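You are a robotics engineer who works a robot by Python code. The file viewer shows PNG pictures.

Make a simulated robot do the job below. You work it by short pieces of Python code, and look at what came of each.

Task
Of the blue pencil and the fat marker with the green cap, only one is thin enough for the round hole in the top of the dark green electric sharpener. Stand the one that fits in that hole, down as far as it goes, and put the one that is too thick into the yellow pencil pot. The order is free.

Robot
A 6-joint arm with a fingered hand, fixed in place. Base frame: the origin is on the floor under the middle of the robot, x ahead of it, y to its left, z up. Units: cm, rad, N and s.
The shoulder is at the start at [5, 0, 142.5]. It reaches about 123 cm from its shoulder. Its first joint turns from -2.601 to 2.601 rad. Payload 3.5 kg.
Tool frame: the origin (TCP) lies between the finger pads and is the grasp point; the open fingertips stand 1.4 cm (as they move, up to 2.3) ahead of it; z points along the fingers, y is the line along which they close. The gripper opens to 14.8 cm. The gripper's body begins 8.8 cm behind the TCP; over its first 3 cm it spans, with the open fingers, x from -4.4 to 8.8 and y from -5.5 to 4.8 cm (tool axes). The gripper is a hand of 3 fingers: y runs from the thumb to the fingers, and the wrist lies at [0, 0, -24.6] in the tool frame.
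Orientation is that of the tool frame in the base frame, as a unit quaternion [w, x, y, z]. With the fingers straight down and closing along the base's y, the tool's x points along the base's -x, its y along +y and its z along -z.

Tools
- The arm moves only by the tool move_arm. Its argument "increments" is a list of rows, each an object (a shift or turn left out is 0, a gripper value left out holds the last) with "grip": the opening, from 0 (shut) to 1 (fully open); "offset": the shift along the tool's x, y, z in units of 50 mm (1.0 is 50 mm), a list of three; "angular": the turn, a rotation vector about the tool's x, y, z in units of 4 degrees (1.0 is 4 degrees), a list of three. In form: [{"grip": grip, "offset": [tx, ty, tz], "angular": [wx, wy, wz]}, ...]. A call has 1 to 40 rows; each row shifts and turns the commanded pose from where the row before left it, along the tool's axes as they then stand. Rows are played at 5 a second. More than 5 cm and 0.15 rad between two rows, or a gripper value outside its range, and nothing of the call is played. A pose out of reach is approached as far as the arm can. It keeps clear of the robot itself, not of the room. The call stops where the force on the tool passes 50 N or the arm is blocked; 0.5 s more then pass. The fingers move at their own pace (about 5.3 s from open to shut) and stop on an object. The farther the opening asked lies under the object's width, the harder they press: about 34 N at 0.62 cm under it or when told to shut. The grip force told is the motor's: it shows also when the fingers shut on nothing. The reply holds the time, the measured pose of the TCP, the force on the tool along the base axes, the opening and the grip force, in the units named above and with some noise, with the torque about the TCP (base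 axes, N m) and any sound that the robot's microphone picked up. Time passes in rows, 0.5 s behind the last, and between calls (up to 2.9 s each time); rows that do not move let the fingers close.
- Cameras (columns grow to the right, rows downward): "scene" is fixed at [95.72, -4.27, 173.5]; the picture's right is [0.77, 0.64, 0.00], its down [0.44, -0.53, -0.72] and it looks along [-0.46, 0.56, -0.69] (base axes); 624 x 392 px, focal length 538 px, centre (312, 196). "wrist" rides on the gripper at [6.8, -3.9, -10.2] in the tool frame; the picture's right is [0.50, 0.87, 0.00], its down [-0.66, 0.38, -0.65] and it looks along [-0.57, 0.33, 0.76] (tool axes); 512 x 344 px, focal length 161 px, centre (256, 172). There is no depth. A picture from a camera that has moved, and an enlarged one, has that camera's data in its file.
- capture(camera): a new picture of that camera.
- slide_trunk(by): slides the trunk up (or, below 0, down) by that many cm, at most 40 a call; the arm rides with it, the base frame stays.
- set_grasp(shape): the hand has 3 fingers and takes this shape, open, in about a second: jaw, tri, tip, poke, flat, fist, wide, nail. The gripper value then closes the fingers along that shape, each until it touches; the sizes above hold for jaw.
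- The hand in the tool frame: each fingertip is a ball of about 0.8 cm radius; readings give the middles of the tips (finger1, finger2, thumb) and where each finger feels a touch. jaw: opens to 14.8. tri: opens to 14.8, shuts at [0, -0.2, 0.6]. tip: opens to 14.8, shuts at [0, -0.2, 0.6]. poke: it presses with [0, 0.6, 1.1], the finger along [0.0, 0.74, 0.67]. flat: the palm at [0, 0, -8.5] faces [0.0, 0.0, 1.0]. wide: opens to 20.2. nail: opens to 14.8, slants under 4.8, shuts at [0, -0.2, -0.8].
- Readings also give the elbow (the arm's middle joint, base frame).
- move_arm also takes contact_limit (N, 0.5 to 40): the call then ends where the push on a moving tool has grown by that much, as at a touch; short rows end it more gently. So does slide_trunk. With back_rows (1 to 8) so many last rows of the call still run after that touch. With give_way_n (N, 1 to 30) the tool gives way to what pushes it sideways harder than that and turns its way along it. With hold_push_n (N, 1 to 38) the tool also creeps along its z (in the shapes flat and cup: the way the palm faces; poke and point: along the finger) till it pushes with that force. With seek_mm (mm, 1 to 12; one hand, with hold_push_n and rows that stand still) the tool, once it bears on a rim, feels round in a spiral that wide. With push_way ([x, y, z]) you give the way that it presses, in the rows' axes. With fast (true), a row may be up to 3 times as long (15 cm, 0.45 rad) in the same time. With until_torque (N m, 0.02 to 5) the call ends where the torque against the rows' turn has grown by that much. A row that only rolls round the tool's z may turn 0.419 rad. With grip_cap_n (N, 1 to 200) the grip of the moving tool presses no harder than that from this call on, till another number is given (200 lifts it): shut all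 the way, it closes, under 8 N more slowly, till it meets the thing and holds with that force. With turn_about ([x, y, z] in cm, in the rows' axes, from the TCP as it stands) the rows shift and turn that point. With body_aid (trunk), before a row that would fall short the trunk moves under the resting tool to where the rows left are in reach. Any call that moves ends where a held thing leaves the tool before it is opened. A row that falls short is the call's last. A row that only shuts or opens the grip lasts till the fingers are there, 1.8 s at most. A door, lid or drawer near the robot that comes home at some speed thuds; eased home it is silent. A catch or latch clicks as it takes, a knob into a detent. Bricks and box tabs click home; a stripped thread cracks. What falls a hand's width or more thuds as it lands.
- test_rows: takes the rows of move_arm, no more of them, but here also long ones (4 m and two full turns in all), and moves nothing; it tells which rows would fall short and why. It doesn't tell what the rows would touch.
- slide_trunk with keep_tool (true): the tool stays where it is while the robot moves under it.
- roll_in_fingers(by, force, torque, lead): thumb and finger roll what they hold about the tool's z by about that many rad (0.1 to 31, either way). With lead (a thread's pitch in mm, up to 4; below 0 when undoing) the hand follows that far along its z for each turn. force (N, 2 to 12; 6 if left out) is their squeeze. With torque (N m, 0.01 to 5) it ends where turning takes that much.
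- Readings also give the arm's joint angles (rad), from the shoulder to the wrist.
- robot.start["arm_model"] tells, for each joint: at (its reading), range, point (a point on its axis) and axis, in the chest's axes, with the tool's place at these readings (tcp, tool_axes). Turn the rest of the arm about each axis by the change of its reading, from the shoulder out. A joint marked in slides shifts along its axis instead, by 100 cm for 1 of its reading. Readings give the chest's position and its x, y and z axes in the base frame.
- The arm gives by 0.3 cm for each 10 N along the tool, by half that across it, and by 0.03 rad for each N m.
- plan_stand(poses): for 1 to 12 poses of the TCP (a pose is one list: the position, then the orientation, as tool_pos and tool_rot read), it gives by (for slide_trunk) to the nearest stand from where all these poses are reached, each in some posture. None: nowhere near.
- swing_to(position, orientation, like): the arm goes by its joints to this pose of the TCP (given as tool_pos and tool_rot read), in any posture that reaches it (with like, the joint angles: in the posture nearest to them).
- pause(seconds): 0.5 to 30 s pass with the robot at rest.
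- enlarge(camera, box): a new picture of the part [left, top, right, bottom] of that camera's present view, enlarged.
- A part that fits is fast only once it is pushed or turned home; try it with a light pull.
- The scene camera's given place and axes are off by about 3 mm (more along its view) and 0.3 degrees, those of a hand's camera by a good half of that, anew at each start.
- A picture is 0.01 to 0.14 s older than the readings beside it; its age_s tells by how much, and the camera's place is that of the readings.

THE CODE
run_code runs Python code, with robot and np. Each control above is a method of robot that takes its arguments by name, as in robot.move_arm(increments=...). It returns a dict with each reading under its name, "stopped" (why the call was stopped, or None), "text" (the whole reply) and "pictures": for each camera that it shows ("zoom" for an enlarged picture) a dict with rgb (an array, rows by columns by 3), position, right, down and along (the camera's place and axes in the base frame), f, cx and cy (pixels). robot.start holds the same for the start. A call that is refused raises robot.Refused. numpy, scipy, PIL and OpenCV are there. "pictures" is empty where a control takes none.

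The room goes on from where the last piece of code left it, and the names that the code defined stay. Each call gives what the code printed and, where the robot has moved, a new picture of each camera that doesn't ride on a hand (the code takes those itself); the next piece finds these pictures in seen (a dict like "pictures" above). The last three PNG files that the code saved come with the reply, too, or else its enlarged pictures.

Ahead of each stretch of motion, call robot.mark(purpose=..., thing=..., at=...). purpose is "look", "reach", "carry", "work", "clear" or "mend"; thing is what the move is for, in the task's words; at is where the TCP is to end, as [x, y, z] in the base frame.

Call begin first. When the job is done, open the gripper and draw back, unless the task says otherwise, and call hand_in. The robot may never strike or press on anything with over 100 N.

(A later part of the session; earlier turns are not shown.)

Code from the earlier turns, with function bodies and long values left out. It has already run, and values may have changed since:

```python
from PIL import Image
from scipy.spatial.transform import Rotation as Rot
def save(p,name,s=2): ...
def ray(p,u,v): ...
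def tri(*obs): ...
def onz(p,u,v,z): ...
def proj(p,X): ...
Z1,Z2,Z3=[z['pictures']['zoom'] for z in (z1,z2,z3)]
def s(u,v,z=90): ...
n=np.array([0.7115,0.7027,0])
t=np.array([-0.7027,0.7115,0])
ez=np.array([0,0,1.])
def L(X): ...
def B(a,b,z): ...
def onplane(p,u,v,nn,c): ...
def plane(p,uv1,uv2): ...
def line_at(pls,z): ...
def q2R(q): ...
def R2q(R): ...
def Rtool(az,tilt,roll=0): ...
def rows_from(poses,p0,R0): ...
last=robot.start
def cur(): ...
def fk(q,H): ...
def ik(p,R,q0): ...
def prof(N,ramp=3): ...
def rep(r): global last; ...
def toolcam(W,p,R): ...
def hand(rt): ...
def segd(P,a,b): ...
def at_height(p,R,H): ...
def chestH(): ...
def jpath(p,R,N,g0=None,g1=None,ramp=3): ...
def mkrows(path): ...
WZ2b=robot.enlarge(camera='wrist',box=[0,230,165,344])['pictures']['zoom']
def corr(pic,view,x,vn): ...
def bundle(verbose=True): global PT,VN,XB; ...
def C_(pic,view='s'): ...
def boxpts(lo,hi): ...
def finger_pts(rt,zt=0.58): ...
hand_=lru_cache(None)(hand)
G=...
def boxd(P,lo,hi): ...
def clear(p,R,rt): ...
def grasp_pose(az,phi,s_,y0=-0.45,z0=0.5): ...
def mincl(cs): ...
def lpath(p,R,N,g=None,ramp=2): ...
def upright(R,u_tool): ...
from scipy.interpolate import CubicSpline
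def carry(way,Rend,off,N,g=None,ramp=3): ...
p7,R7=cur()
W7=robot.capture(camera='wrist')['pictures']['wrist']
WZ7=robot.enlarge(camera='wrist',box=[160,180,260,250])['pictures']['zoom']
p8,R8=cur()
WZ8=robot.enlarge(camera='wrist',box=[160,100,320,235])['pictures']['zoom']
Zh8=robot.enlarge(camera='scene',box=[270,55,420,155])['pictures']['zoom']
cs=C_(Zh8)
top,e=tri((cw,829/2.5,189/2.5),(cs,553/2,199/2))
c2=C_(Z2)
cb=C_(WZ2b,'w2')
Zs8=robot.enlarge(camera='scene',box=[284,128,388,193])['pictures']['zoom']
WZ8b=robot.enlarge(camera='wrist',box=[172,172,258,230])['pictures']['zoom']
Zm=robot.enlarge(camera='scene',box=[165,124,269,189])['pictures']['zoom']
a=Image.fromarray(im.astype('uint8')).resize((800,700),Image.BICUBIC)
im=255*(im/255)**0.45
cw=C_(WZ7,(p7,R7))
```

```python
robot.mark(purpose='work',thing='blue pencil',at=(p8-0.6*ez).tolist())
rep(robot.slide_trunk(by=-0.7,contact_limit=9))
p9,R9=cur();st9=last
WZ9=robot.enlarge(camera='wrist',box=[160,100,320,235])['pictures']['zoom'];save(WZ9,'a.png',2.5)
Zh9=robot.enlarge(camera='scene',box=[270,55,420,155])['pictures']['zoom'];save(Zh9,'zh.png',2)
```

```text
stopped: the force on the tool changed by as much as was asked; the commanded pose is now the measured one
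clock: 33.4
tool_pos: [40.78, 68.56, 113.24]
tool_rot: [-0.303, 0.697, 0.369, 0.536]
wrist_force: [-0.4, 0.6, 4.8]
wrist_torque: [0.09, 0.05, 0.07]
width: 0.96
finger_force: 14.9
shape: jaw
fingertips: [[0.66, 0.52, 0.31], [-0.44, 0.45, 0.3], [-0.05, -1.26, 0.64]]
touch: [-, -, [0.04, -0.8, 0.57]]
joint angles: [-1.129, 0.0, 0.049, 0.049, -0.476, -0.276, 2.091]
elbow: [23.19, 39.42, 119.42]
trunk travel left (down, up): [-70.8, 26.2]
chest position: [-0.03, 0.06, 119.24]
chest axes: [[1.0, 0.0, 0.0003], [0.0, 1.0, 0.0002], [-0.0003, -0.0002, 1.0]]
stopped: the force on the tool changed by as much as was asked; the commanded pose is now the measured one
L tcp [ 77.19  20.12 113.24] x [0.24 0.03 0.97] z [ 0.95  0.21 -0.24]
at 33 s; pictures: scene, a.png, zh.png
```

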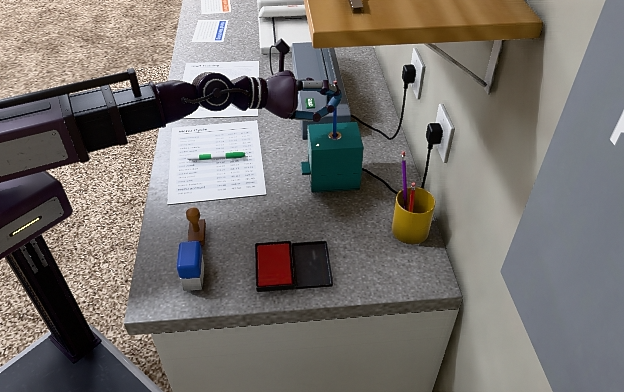

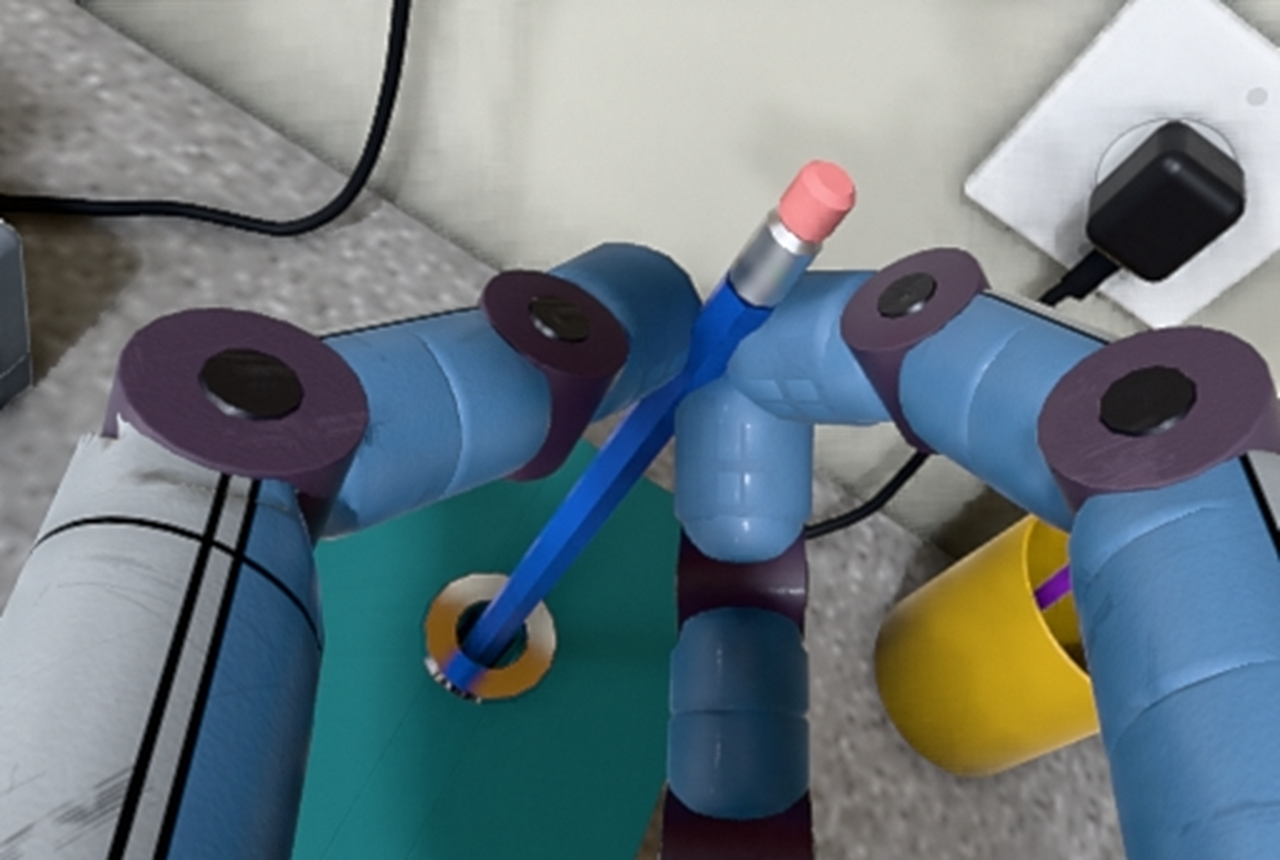

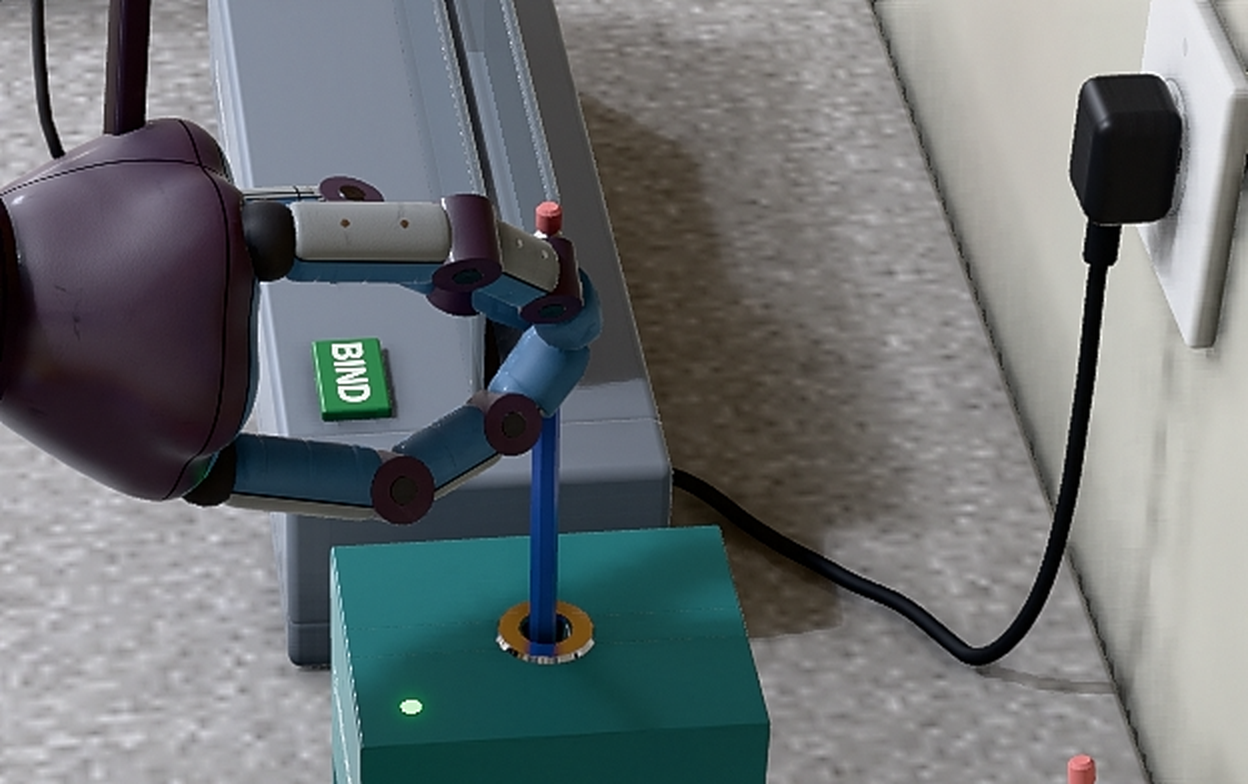

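```python
pc,Rc=cur()
Rrel=Rc@Rot.from_rotvec([0,np.radians(1.3),0]).as_matrix()
path=lpath(pc,Rrel,2,None,1);print([L(p) for p,R,g in path])
assert path[-1][0][2]>pc[2]
robot.mark(purpose='clear',thing='blue pencil',at=path[-1][0].tolist())
rep(robot.move_arm(increments=mkrows(path)+[{},{'grip':0.28}]))
Zh10=robot.enlarge(camera='scene',box=[270,55,420,155])['pictures']['zoom'];save(Zh10,'zh.png',2)
p10,R10=cur()
WZ10=robot.enlarge(camera='wrist',box=[160,100,320,235])['pictures']['zoom'];save(WZ10,'a.png',2.5)
cm=C_(Zm)
mcap=onz(cm,965/2,369/2,91.8);mend=onz(cm,267/2,411/2,91.75);print(L(mcap),L(mend),np.linalg.norm(mcap-mend))
```

```text
[array([ 77.19,  20.12, 113.51]), array([ 77.19,  20.12, 113.78])]
max step 0.27 0.011
stopped: None
clock: 35.3
tool_pos: [40.64, 68.59, 113.87]
tool_rot: [-0.303, 0.692, 0.367, 0.542]
wrist_force: [1.2, 0.0, -0.4]
mean force: [-0.01, 0.05, -0.17]
wrist_torque: [0.01, 0.02, 0.0]
width: 4.14
finger_force: 0.1
shape: jaw
fingertips: [[2.41, 1.39, 0.66], [-2.33, 1.37, 0.7], [0.06, -2.79, 0.6]]
joint angles: [-1.131, 0.0, 0.047, 0.047, -0.511, -0.264, 2.119]
elbow: [23.53, 39.18, 119.58]
joints allow a turn about the tool's z of: [0.873, -5.061]
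trunk travel left (down, up): [-70.8, 26.2]
chest position: [-0.02, -0.06, 119.35]
chest axes: [[1.0, 0.0, 0.0001], [0.0, 1.0, -0.0001], [-0.0001, 0.0001, 1.0]]
L tcp [ 77.11  20.24 113.87] x [0.23 0.03 0.97] z [ 0.95  0.21 -0.23]
[57.66 30.04 91.8 ] [43.91 30.08 91.75] 13.756155564708967
at 35 s; pictures: scene, zh.png, a.png
```

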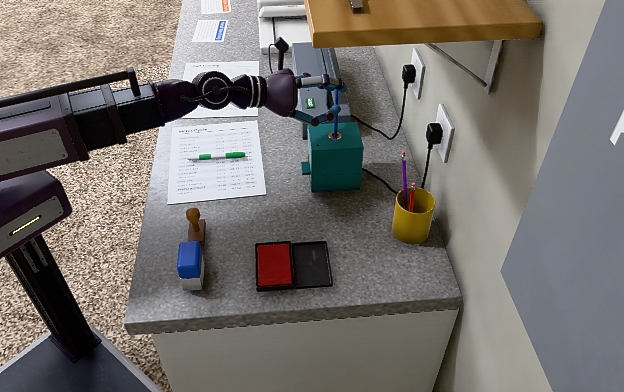

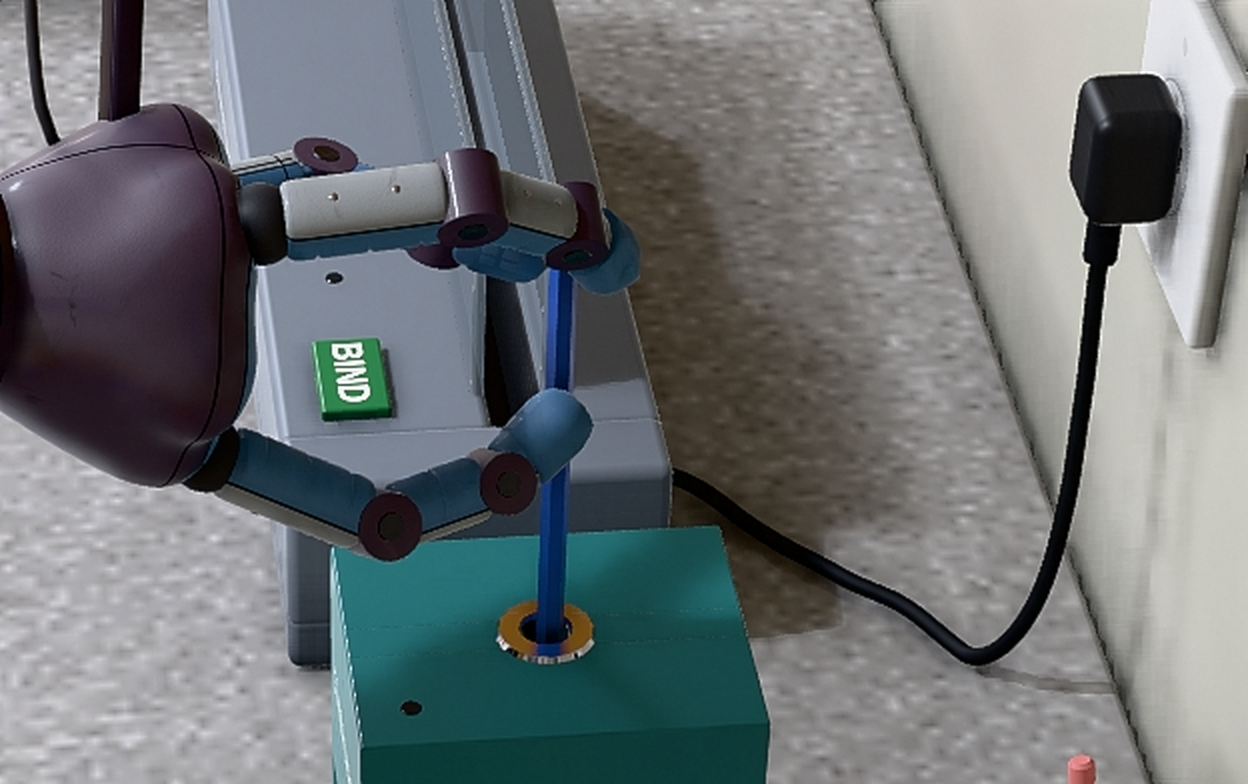

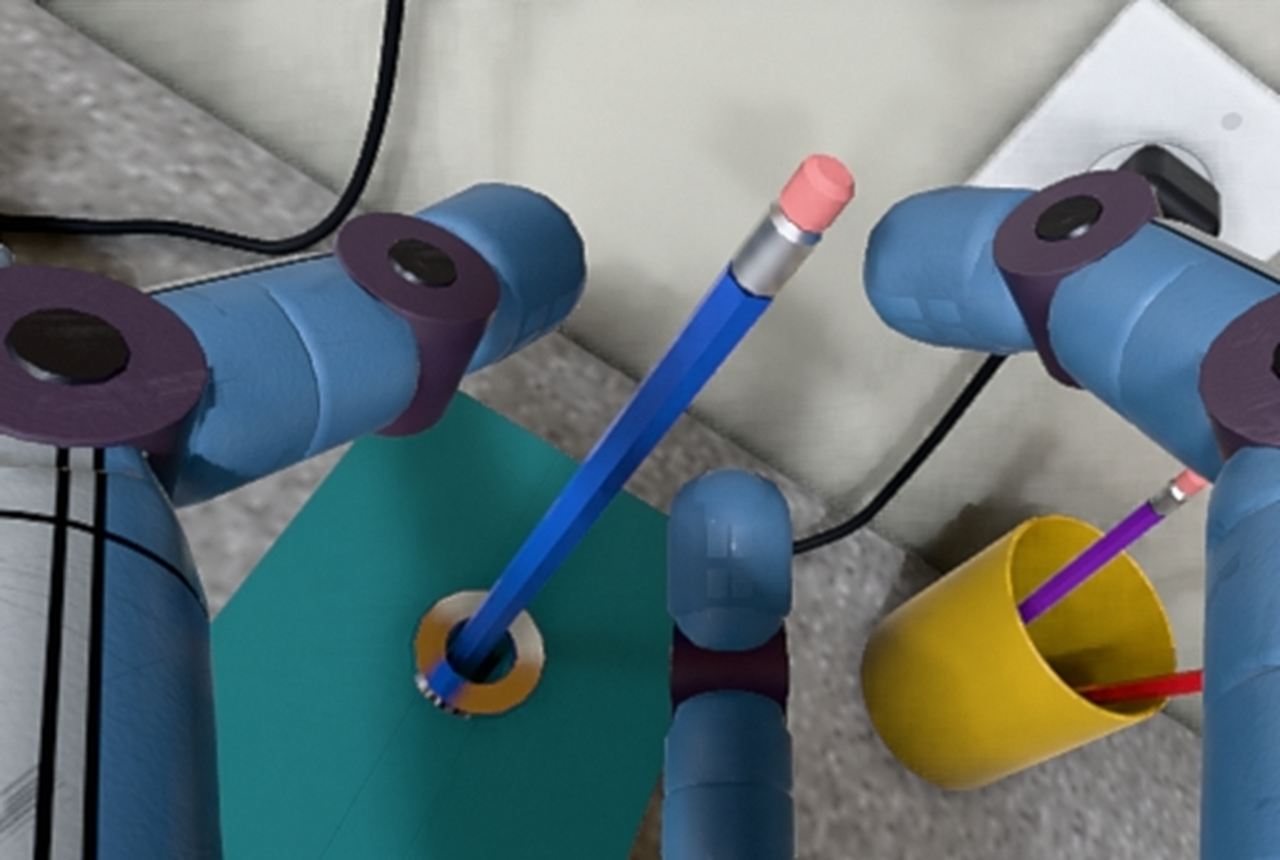

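```python
from scipy.optimize import differential_evolution
ML_=13.75
def place_pose(x,s_=2.6,flip=False,phi=0):
    la,lb,ba,bb,h,az=x
    u=B(np.tan(np.radians(la)),np.tan(np.radians(lb)),1);u/=np.linalg.norm(u)
    bot=B(ba,bb,91.4+h)
    hh=np.cos(np.radians(az))*n+np.sin(np.radians(az))*t
    z=hh-u*(hh@u);z/=np.linalg.norm(z);y=np.cross(z,u)
    ph=np.radians(phi);z2=np.cos(ph)*z-np.sin(ph)*u
    R=np.stack([np.cross(y,z2),y,z2],1)
    if flip: R=R@np.diag([-1,-1,1])
    return bot+u*(ML_-s_)-R@np.array([0,-0.6,0.6]),R,bot,u
def mclear(bot,u):
    P=bot+np.linspace(0.5,ML_-0.5,28)[:,None]*u
    o=[(segd(P,*G[k_])-0.72-0.38).min() for k_ in('red','purple')]
    d=P-G['pot'];o.append((np.hypot(np.maximum(3.6-np.hypot(d[:,0],d[:,1]),0),np.maximum(d[:,2],0))-0.72).min())
    o.append((G['wall']-P@n-0.72).min())
    return min(o)
def score(x,flip=False,s_=2.6):
    p,R,bot,u=place_pose(x,s_,flip)
    c=min(min(clear(p+dz*ez,R,rt).values()) for dz in (0,1,2,3,4,5,6.5,8) for rt in(1.7,2.6))
    m=min(mclear(bot+dz*ez,u) for dz in(0,2,4,6,8))
    return min(c,m+0.15)
import time
for h in (0.3,1.2,2.2,3.2):
    t0=time.time()
    r=differential_evolution(lambda y:-score([y[0],y[1],y[2],y[3],h,y[4]]),[(-15,30),(-20,20),(88.5,94.5),(0,6),(-60,50)],maxiter=22,popsize=9,seed=1,polish=False)
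    print(h,r.x,-r.fun,round(time.time()-t0))
```

```text
0.3 [-9.43 -1.92 93.08  0.29 25.63] 0.1305568708700083 2
1.2 [ 7.17  2.2  91.85  0.3  30.7 ] 0.5349526215740626 2
2.2 [-1.38 -0.78 92.74  1.05 47.3 ] 0.9085656127649667 2
3.2 [ 1.06  0.91 92.87  1.72 44.44] 1.3608506707817658 2
at 35 s; pictures: none, as the robot has not moved
```

```python
for h in (0.2,0.8,1.5):
  for azr in ((-60,-5),(5,75)):
   for seed in (1,2):
    r=differential_evolution(lambda y:-score([y[0],y[1],y[2],y[3],h,y[4]]),[(0,30),(-25,25),(88.5,94.5),(-0.5,6),azr],maxiter=45,popsize=10,seed=seed,polish=False)
    x=[*r.x[:4],h,r.x[4]];p,R,bot,u=place_pose(x)
    print(h,r.x,round(-r.fun,2),L(p),mincl([clear(p+dz*ez,R,rt) for dz in np.arange(0,8,.5) for rt in(1.7,2.6)]))
```

```text
0.2 [  4.43  -3.07  88.96   1.5  -59.95] 0.07 [ 89.01   1.12 102.78] {'red': 0.09, 'purple': 0.09, 'wall': 4.83, 'pot': 0.07, 'plug': 2.05, 'sock': 4.08}
0.2 [  0.48  -3.08  88.83   2.   -20.69] 0.04 [ 88.15   1.05 102.72] {'red': 0.1, 'purple': 0.15, 'wall': 7.24, 'pot': 0.04, 'plug': 6.05, 'sock': 6.99}
0.2 [ 0.49 -0.55 92.17  0.12 14.64] 0.22 [ 91.84  -0.72 102.75] {'red': 0.53, 'purple': 1.63, 'wall': 4.1, 'pot': 0.22, 'plug': 6.82, 'sock': 5.9}
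0.2 [ 1.5   0.29 93.05  0.46 30.7 ] 0.22 [ 93.14  -0.3  102.76] {'red': 1.05, 'purple': 1.97, 'wall': 2.49, 'pot': 0.22, 'plug': 6.42, 'sock': 5.29}
0.8 [  4.66  -2.73  89.03   1.72 -59.75] 0.26 [ 89.12   1.4  103.38] {'red': 0.32, 'purple': 0.27, 'wall': 4.72, 'pot': 0.26, 'plug': 1.82, 'sock': 3.99}
0.8 [  4.58  -3.24  89.04   1.76 -59.89] 0.26 [ 89.12   1.35 103.37] {'red': 0.26, 'purple': 0.27, 'wall': 4.72, 'pot': 0.26, 'plug': 1.84, 'sock': 3.98}
0.8 [ 0.22  0.05 92.55  0.34 33.69] 0.41 [ 92.42  -0.49 103.35] {'red': 0.89, 'purple': 2.44, 'wall': 3.21, 'pot': 0.41, 'plug': 6.9, 'sock': 6.08}
0.8 [ 0.89 -0.1  91.83  0.19 18.8 ] 0.41 [ 91.63  -0.59 103.35] {'red': 0.53, 'purple': 1.84, 'wall': 4.22, 'pot': 0.41, 'plug': 6.89, 'sock': 6.13}
1.5 [  5.18   3.52  89.08   2.97 -59.65] 0.52 [ 89.27   3.86 104.04] {'red': 2.11, 'purple': 0.52, 'wall': 4.61, 'pot': 0.52, 'plug': 1.35, 'sock': 3.71}
1.5 [  4.85   2.3   89.12   3.21 -60.  ] 0.53 [ 89.25   3.88 104.06] {'red': 2.17, 'purple': 0.53, 'wall': 4.6, 'pot': 0.53, 'plug': 1.32, 'sock': 3.7}
1.5 [ 0.35  0.08 92.37  0.57 42.45] 0.69 [ 92.4   -0.26 104.05] {'red': 0.81, 'purple': 2.89, 'wall': 3.13, 'pot': 0.69, 'plug': 7.0, 'sock': 6.33}
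1.5 [ 0.88  0.41 92.56  0.64 44.08] 0.69 [ 92.71  -0.13 104.05] {'red': 0.76, 'purple': 2.85, 'wall': 2.78, 'pot': 0.69, 'plug': 6.83, 'sock': 6.07}
at 35 s; pictures: none, as the robot has not moved
```

```python
Rm=Rtool(0,90);pm=at_height(B(55.05,30.05-0.68,0),Rm,chestH())
pc,Rc=cur();qa,Ha=ik(pc,Rc,last['joint angles']);qb,Hb=ik(pm,Rm,[-1.3,0,0.08,0.08,0,-1.57,2.1]);print(qa,qb,Ha,Hb)
hd=Rc[:,2].copy();hd[2]=0;hd/=np.linalg.norm(hd)
q_1,_=ik(pc-4*hd,Rc,qa)
q_2=qa+(qb-qa)*0.3;q_2[2:4]=0.022
q_3=qa+(qb-qa)*0.65;q_3[2:4]=0.05
sp=CubicSpline([0,0.17,0.42,0.71,1],np.array([qa,q_1,q_2,q_3,qb]),bc_type=((1,(q_1-qa)/0.17),(2,np.zeros(7))))
path=[(*fk(sp(min(u,1)),Ha),None) for u in prof(20)]
sharp=([72,16,91],[83.3,25,103.5]);pen=(B(77.6,20.4,99),B(78.2,21.2,116.8));binder=([71,35,91],[86,80,104])
for p,R,g in path:
    Hh=hand_(2.8);P=Hh[:,:3]@R.T+p
    print(L(p),'sharp %.1f pencil %.1f binder %.1f low %.1f'%((boxd(P,*sharp)-Hh[:,3]).min(),(segd(P,*pen)-Hh[:,3]-.38).min(),(boxd(P,*binder)-Hh[:,3]).min(),(P[:,2]-Hh[:,3]).min()))
rows=mkrows(path);print(robot.test_rows(increments=rows)['text'])
```

```text
[-1.13  0.    0.05  0.05 -0.53 -0.27  2.13] [-1.35  0.    0.09  0.09  0.   -1.57  2.14] 119.46265165480726 119.46149804278066
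[ 76.68  20.15 113.89] sharp 5.6 pencil 1.0 binder 14.0 low 109.1
[ 75.82  19.97 114.02] sharp 5.7 pencil 1.4 binder 14.2 low 109.2
[ 74.52  19.7  114.18] sharp 6.1 pencil 2.3 binder 14.6 low 109.3
[ 73.28  19.4  113.91] sharp 6.1 pencil 3.4 binder 14.7 low 109.1
[ 72.13  19.06 112.86] sharp 5.4 pencil 4.4 binder 14.4 low 108.2
[ 70.98  18.78 111.13] sharp 4.4 pencil 5.3 binder 13.7 low 106.9
[ 69.76  18.7  108.97] sharp 3.1 pencil 6.2 binder 13.0 low 105.1
[ 68.45  18.89 106.68] sharp 3.5 pencil 7.1 binder 12.3 low 103.1
[ 67.18  19.36 104.56] sharp 2.9 pencil 7.9 binder 11.9 low 101.3
[ 66.08  20.04 102.73] sharp 3.0 pencil 8.6 binder 11.5 low 99.6
[ 65.11  20.87 101.17] sharp 3.8 pencil 9.2 binder 11.2 low 98.2
[64.22 21.8  99.81] sharp 4.6 pencil 9.9 binder 10.9 low 97.0
[63.32 22.81 98.62] sharp 5.3 pencil 10.6 binder 10.7 low 95.9
[62.31 23.87 97.57] sharp 6.1 pencil 11.4 binder 10.6 low 95.1
[61.13 24.96 96.66] sharp 7.0 pencil 12.3 binder 10.9 low 94.3
[59.78 26.07 95.92] sharp 7.8 pencil 13.3 binder 11.5 low 93.8
[58.29 27.19 95.36] sharp 8.8 pencil 14.5 binder 12.1 low 93.5
[56.7  28.29 95.02] sharp 9.9 pencil 15.9 binder 12.0 low 93.4
[55.61 29.01 94.92] sharp 10.7 pencil 16.8 binder 12.1 low 93.5
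[55.05 29.37 94.91] sharp 11.2 pencil 17.4 binder 12.2 low 93.5
max step 2.64 0.11
every row is in reach
fingertips at the last pose, as now bent (base frame): [[21.4, 60.3, 94.1], [18.0, 56.9, 94.1], [16.7, 61.7, 94.1]]
at 35 s; pictures: scene
```

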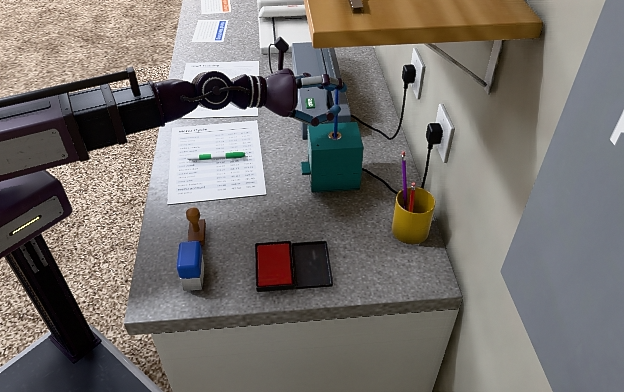

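```python
pw=plane(C_(W7,(p7,R7)),(0,730/2.5),(235/2.5,792/2.5))
e1=onplane(cm,1113/2,0,*pw);e2=onplane(cm,1205/2,783/2,*pw);print(L(e1),L(e2))
if max(e1[2],e2[2])<91.55:
    robot.mark(purpose='reach',thing='fat marker with the green cap',at=[pm[0],pm[1],92.6])
    rep(robot.move_arm(increments=rows))
    p11,R11=cur();st11=last
    W11=robot.capture(camera='wrist')['pictures']['wrist'];save(W11,'w2.png',2.5)
    Zm11=robot.enlarge(camera='scene',box=[165,114,285,189])['pictures']['zoom'];save(Zm11,'b.png',2)
    Zh11=robot.enlarge(camera='scene',box=[270,55,420,155])['pictures']['zoom'];save(Zh11,'zh.png',2)
```

```text
[60.86 40.87 92.71] [62.08 17.75 91.59]
at 35 s; pictures: none, as the robot has not moved
```

```python
X,e=tri((C_(W7,(p7,R7)),52/2.5,837/2.5),(cm,986/2,305/2));print(L(X),e)
if X[2]<91.55:
    robot.mark(purpose='reach',thing='fat marker with the green cap',at=[pm[0],pm[1],92.6])
    rep(robot.move_arm(increments=rows))
    p11,R11=cur();st11=last
    W11=robot.capture(camera='wrist')['pictures']['wrist'];save(W11,'w2.png',2.5)
    Zm11=robot.enlarge(camera='scene',box=[165,114,285,189])['pictures']['zoom'];save(Zm11,'b.png',2)
    Zh11=robot.enlarge(camera='scene',box=[270,55,420,155])['pictures']['zoom'];save(Zh11,'zh.png',2)
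```

```text
[58.24 31.48 92.18] [0.13, 0.13]
at 35 s; pictures: none, as the robot has not moved
```

```python
Image.fromarray(W7['rgb'][284:344,0:100]).resize((1200,720),Image.BICUBIC).save('a.png')
WZ10b=robot.enlarge(camera='wrist',box=[0,270,110,344])['pictures']['zoom'];save(WZ10b,'b.png',2.5)
c7=C_(W7,(p7,R7))
for nm,uv in [('139.73 end',(1034,301)),('75.48 end',(1039,345)),('731.64 end',(1030,257)),('46.84 end',(1044,388))]:
    print(nm,[(z,(proj(c7,onz(cm,uv[0]/2,uv[1]/2,z))-[0,284])*12) for z in (91,92)])
```

```text
139.73 end [(91, array([222.96, 447.92])), (92, array([303.27, 502.88]))]
75.48 end [(91, array([378.27, 484.34])), (92, array([459.04, 538.86]))]
731.64 end [(91, array([ 62.96, 407.31])), (92, array([142.72, 462.67]))]
46.84 end [(91, array([523.61, 518.1 ])), (92, array([604.77, 572.18]))]
at 35 s; pictures: a.png, b.png
```

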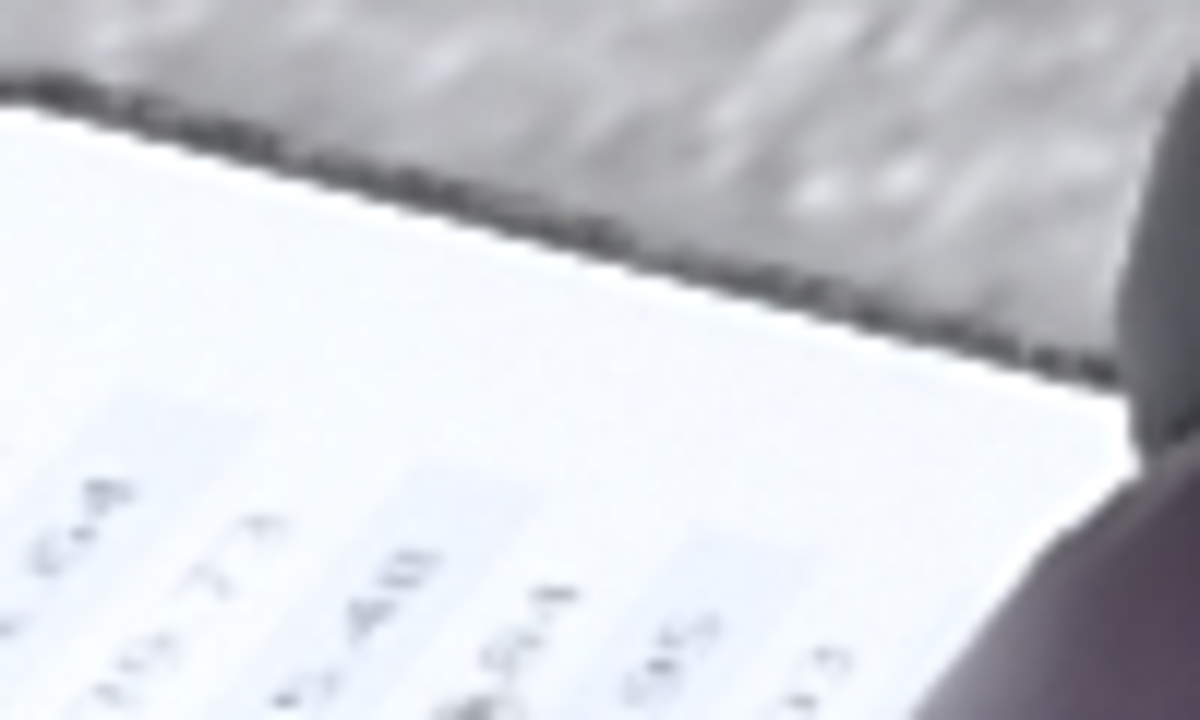

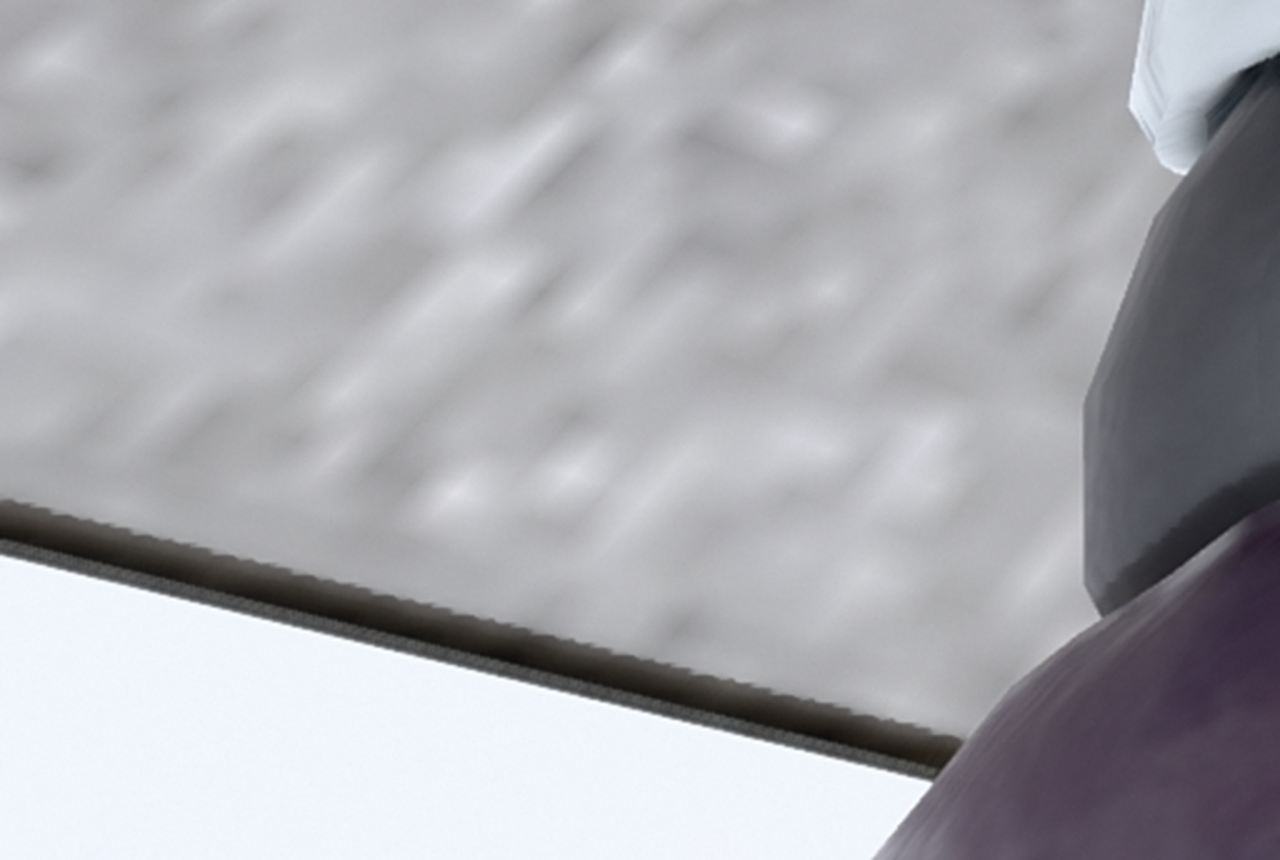

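```python
X,e=tri((c7,270/12,284+508/12),(cm,1034/2,301/2));print(L(X),e)
mcap=onz(cm,965/2,369/2,92.35);mend=onz(cm,267/2,411/2,92.3);print(L(mcap),L(mend))
base_path=path
bt=L(mcap)[1]-0.68
path=[]
for (p,R,g),u in zip(base_path,prof(20)):
    l=L(p);w_=np.clip((u-0.3)/0.62,0,1);w_=w_*w_*(3-2*w_)
    b_new=(1-w_)*min(l[1],20.2 if u<0.3 else 19.0)+w_*bt
    path.append((B(l[0],b_new,l[2]),R,None))
mn=9
for p,R,g in path:
    Hh=hand_(2.8);P=Hh[:,:3]@R.T+p
    c=((boxd(P,*sharp)-Hh[:,3]).min(),(segd(P,*pen)-Hh[:,3]-.38).min(),(segd(P,mcap,mend)-Hh[:,3]-.75).min());mn=min(mn,*c)
    print(L(p),'sharp %.1f pencil %.1f marker %.1f'%c)
rows=mkrows(path);tr=robot.test_rows(increments=rows)['text'];print(tr)
if 'every row' in tr and mn>0.85:
    robot.mark(purpose='reach',thing='fat marker with the green cap',at=[*path[-1][0][:2],93.1])
    rep(robot.move_arm(increments=rows))
    p11,R11=cur();st11=last
    W11=robot.capture(camera='wrist')['pictures']['wrist'];save(W11,'w2.png',2.5)
    Zm11=robot.enlarge(camera='scene',box=[165,114,285,189])['pictures']['zoom'];save(Zm11,'b.png',2)
    Zh11=robot.enlarge(camera='scene',box=[270,55,420,155])['pictures']['zoom'];save(Zh11,'zh.png',2)
```

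```text
[58.99 32.05 91.84] [0.06, 0.06]
[57.71 29.36 92.35] [44.05 29.41 92.3 ]
[ 76.69  20.15 113.89] sharp 5.6 pencil 1.0 marker 22.6
[ 75.82  19.98 114.02] sharp 5.7 pencil 1.4 marker 22.5
[ 74.52  19.7  114.18] sharp 6.1 pencil 2.3 marker 22.3
[ 73.28  19.4  113.91] sharp 6.1 pencil 3.4 marker 22.0
[ 72.13  19.06 112.86] sharp 5.4 pencil 4.4 marker 21.3
[ 70.98  18.78 111.13] sharp 4.4 pencil 5.3 marker 20.3
[ 69.76  18.78 108.97] sharp 3.1 pencil 6.2 marker 18.9
[ 68.45  19.44 106.68] sharp 3.5 pencil 6.9 marker 16.8
[ 67.18  20.33 104.56] sharp 2.9 pencil 7.6 marker 14.6
[ 66.08  21.37 102.73] sharp 3.0 pencil 8.4 marker 12.4
[ 65.11  22.58 101.17] sharp 3.8 pencil 9.2 marker 10.3
[64.22 23.87 99.81] sharp 4.6 pencil 10.0 marker 8.4
[63.32 25.16 98.62] sharp 5.3 pencil 10.8 marker 6.4
[62.31 26.36 97.57] sharp 6.1 pencil 11.8 marker 4.6
[61.13 27.39 96.66] sharp 7.0 pencil 12.8 marker 2.9
[59.78 28.17 95.92] sharp 7.8 pencil 13.8 marker 1.8
[58.29 28.61 95.36] sharp 8.8 pencil 14.9 marker 1.3
[56.7  28.68 95.02] sharp 9.9 pencil 16.0 marker 1.2
[55.61 28.68 94.92] sharp 10.7 pencil 16.7 marker 1.3
[55.05 28.68 94.91] sharp 11.1 pencil 17.1 marker 1.3
max step 2.72 0.11
every row is in reach
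fingertips at the last pose, as now bent (base frame): [[21.9, 59.8, 94.1], [18.4, 56.4, 94.1], [17.1, 61.2, 94.1]]
stopped: None
clock: 39.8
tool_pos: [19.22, 59.17, 94.59]
tool_rot: [-0.004, 0.925, 0.38, 0.002]
wrist_force: [-0.2, -0.6, 0.2]
wrist_torque: [-0.03, -0.02, 0.01]
width: 4.14
finger_force: 0.0
shape: jaw
fingertips: [[2.54, 1.42, 0.6], [-2.49, 1.39, 0.65], [0.06, -2.79, 0.6]]
joint angles: [-1.335, 0.0, 0.084, 0.084, 0.002, -1.564, 2.124]
elbow: [16.71, 49.11, 119.46]
joints allow a turn about the tool's z of: [0.873, -5.061]
trunk travel left (down, up): [-70.8, 26.2]
chest position: [0.11, 0.06, 119.22]
chest axes: [[1.0, 0.0, 0.0], [0.0, 1.0, -0.0001], [0.0, 0.0001, 1.0]]
L tcp [55.25 28.59 94.59] x [1.   0.   0.01] z [ 0.01  0.01 -1.  ]
at 40 s; pictures: scene, w2.png, b.png, zh.png
```

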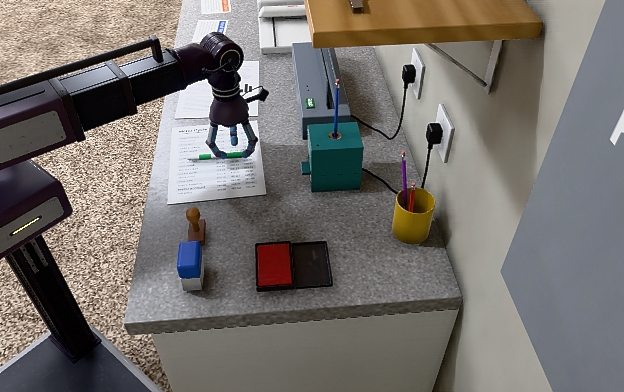

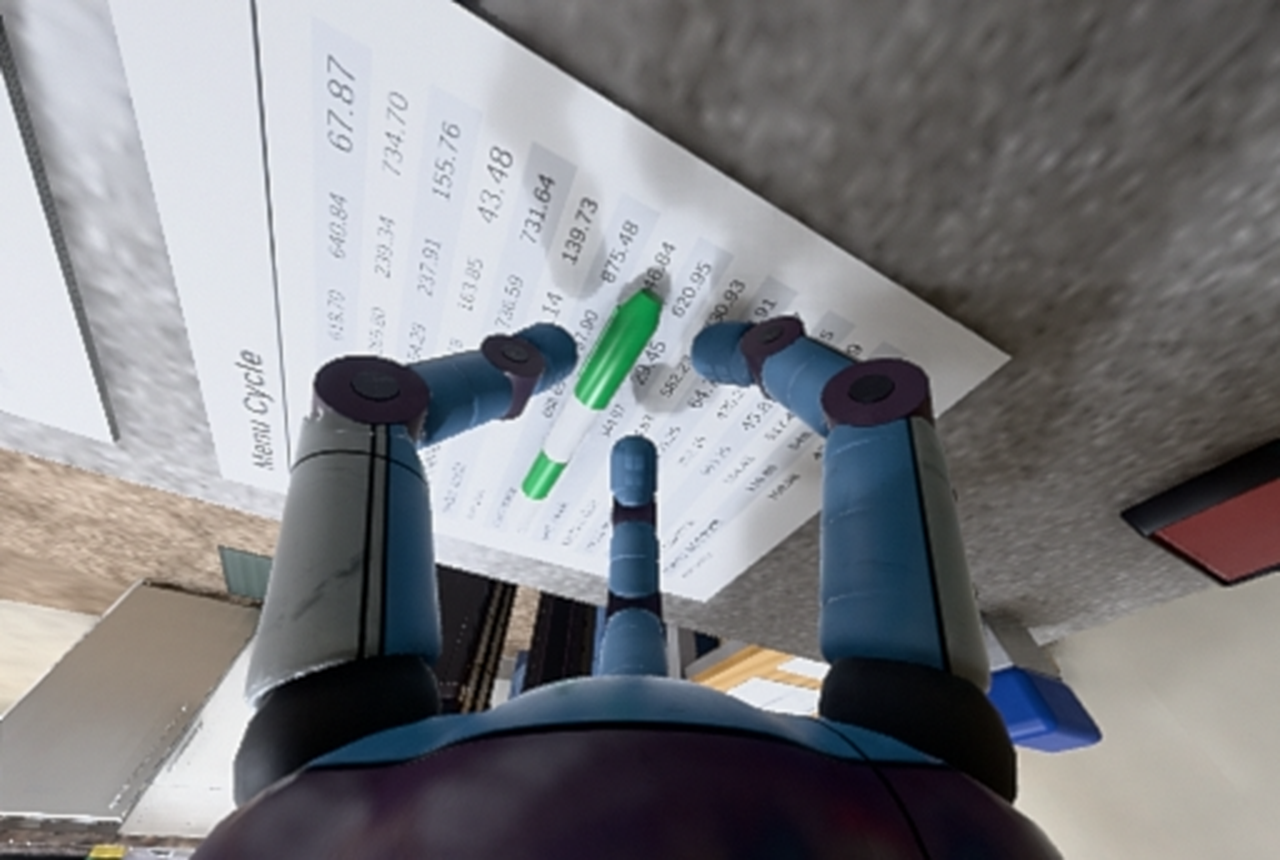

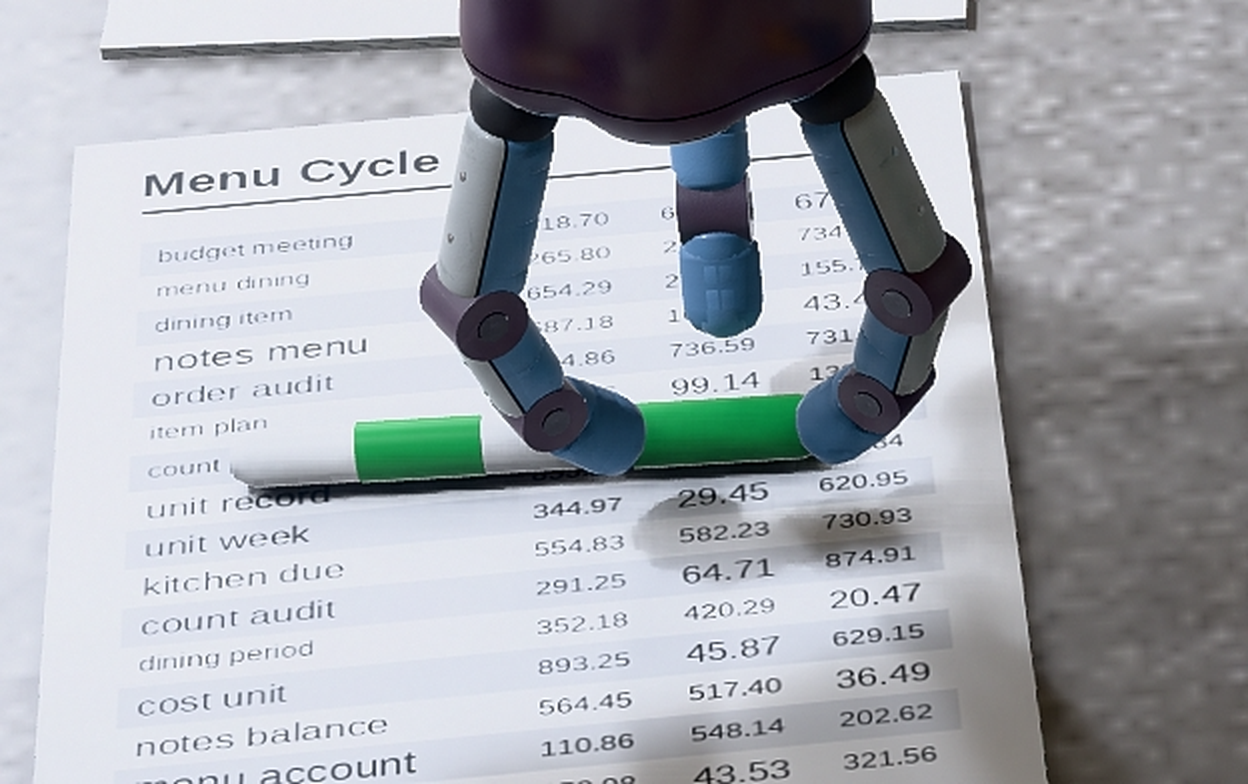

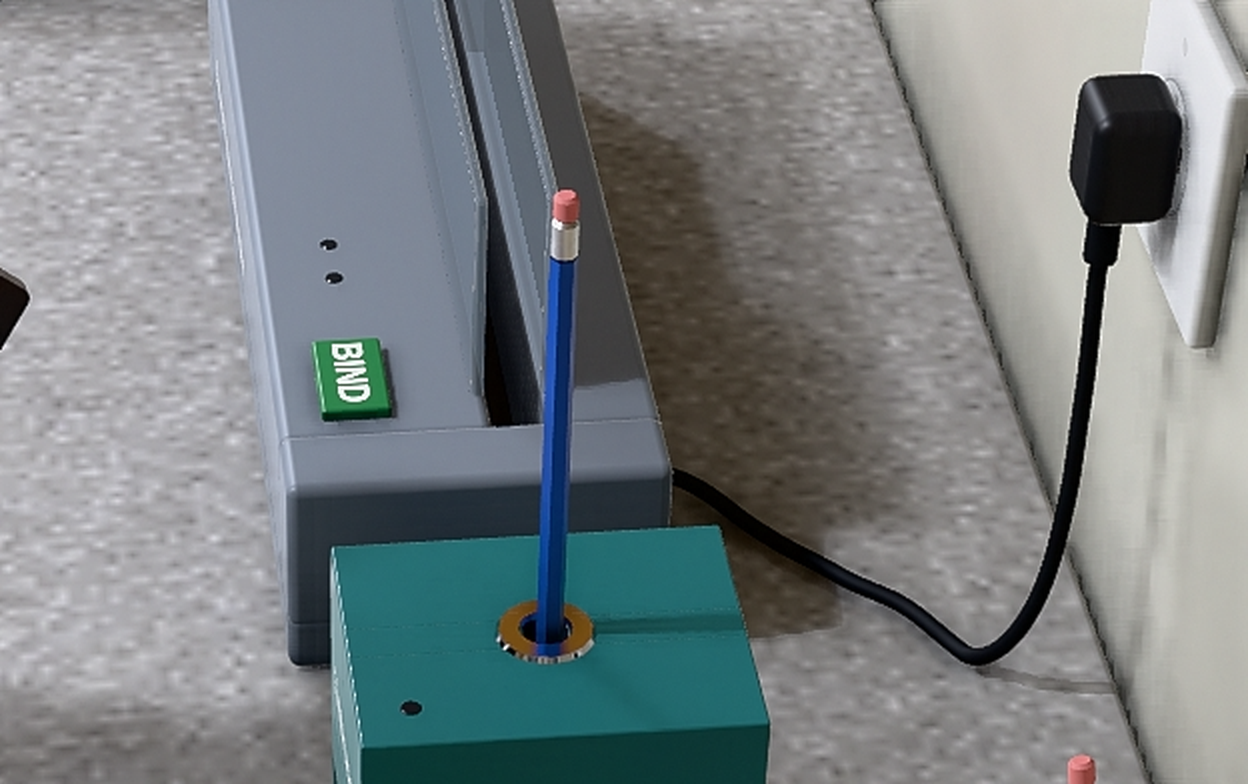

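```python
WZ11=robot.enlarge(camera='wrist',box=[160,70,350,215])['pictures']['zoom'];save(WZ11,'a.png',2.5)
c11=C_(W11,(p11,R11))
for nm,a,b in [('139.73',(590,198),(1034,301)),('731.64',(547,175),(1030,257)),('620.95',(703,263),(1049,429)),('67.87',(341,57),(1015,106))]:
    X,e=tri((c11,a[0]/2.5,a[1]/2.5),(cm,b[0]/2,b[1]/2));print(nm,L(X),e)
tips11=np.array(st11['fingertips'])@R11.T+p11
print(proj(C_(Zm11),tips11)*2,[L(x) for x in tips11])
pw=plane(c11,(653/2.5,296/2.5),(534/2.5,489/2.5))
mcap=onplane(cm,965/2,369/2,*pw);mend=onplane(cm,267/2,411/2,*pw);print(L(mcap),L(mend),(mcap-p11)@R11,(mend-p11)@R11)
```

```text
139.73 [59.09 32.39 91.52] [0.06, 0.06]
731.64 [59.02 33.69 91.63] [0.05, 0.05]
620.95 [59.29 28.41 91.47] [0.01, 0.01]
67.87 [58.74 39.02 91.45] [0.06, 0.06]
[[833.91 428.65]
 [607.64 444.2 ]
 [724.67 317.82]] [array([57.8 , 27.18, 94.  ]), array([52.77, 27.21, 93.92]), array([55.32, 31.39, 94.01])]
[57.71 29.43 92.29] [44.05 29.4  92.31] [ 2.44 -0.82  2.32] [-11.22  -0.8    2.21]
at 40 s; pictures: a.png
```

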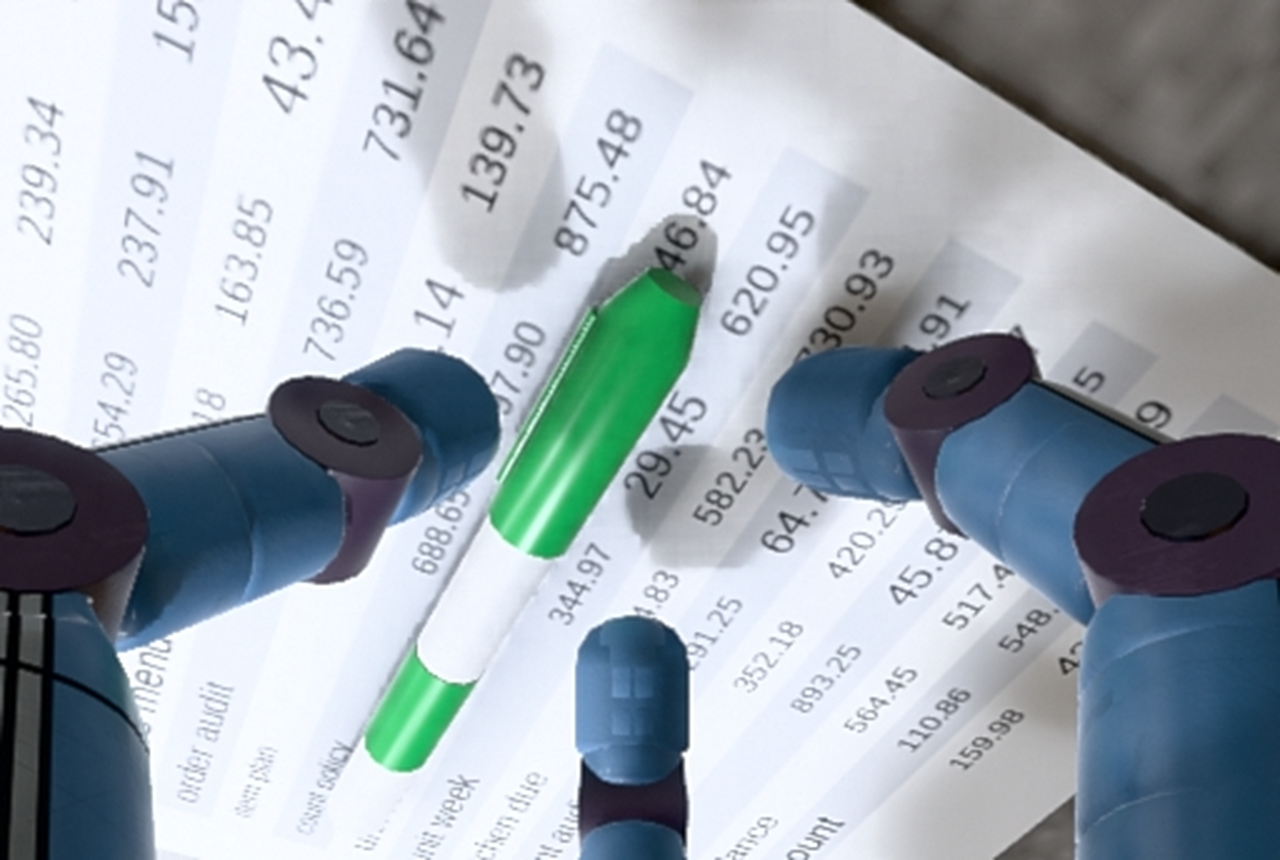

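```python
robot.mark(purpose='reach',thing='fat marker with the green cap',at=(p11-1.6*ez).tolist())
rep(robot.slide_trunk(by=-1.65,contact_limit=2.5))
rep(robot.move_arm(increments=[{'grip':0.0},{},{}],grip_cap_n=12))
p12,R12=cur();st12=last
WZ12=robot.enlarge(camera='wrist',box=[160,100,320,235])['pictures']['zoom'];save(WZ12,'a.png',2.5)
Zm12=robot.enlarge(camera='scene',box=[165,114,285,189])['pictures']['zoom'];save(Zm12,'b.png',2)
```

```text
stopped: None
clock: 41.4
tool_pos: [19.26, 59.08, 93.1]
tool_rot: [-0.004, 0.925, 0.38, 0.002]
wrist_force: [-0.1, -0.2, -0.2]
wrist_torque: [0.03, 0.02, 0.0]
width: 4.14
finger_force: 0.0
shape: jaw
fingertips: [[2.54, 1.42, 0.6], [-2.49, 1.39, 0.65], [0.06, -2.79, 0.6]]
joint angles: [-1.335, 0.0, 0.084, 0.084, 0.002, -1.564, 2.124]
elbow: [17.05, 49.0, 117.68]
trunk travel left (down, up): [-69.1, 27.9]
chest position: [0.03, 0.01, 117.66]
chest axes: [[1.0, 0.0, 0.0001], [0.0, 1.0, -0.0002], [-0.0001, 0.0002, 1.0]]
L tcp [55.22 28.5  93.1 ] x [1.   0.   0.01] z [ 0.01  0.01 -1.  ]
stopped: None
clock: 43.9
tool_pos: [19.23, 59.1, 93.12]
tool_rot: [-0.004, 0.925, 0.38, 0.002]
wrist_force: [0.0, 0.1, 2.8]
mean force: [-0.24, -0.09, 0.85]
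wrist_torque: [0.01, 0.06, -0.01]
width: 1.64
finger_force: 12.0
shape: jaw
fingertips: [[0.72, 0.53, 0.34], [-0.48, 0.46, 0.48], [0.09, -2.05, 0.66]]
touch: [-, [-0.21, 0.25, 0.64], [0.01, -1.59, 0.79]]
joint angles: [-1.335, 0.0, 0.084, 0.084, 0.002, -1.564, 2.126]
elbow: [17.05, 49.0, 117.68]
joints allow a turn about the tool's z of: [0.873, -5.061]
trunk travel left (down, up): [-69.1, 27.9]
chest position: [0.03, -0.01, 117.66]
chest axes: [[1.0, 0.0001, 0.0001], [-0.0001, 1.0, 0.0], [-0.0001, 0.0, 1.0]]
L tcp [55.21 28.54 93.12] x [1.   0.   0.01] z [ 0.01  0.01 -1.  ]
at 44 s; pictures: scene, a.png, b.png
```

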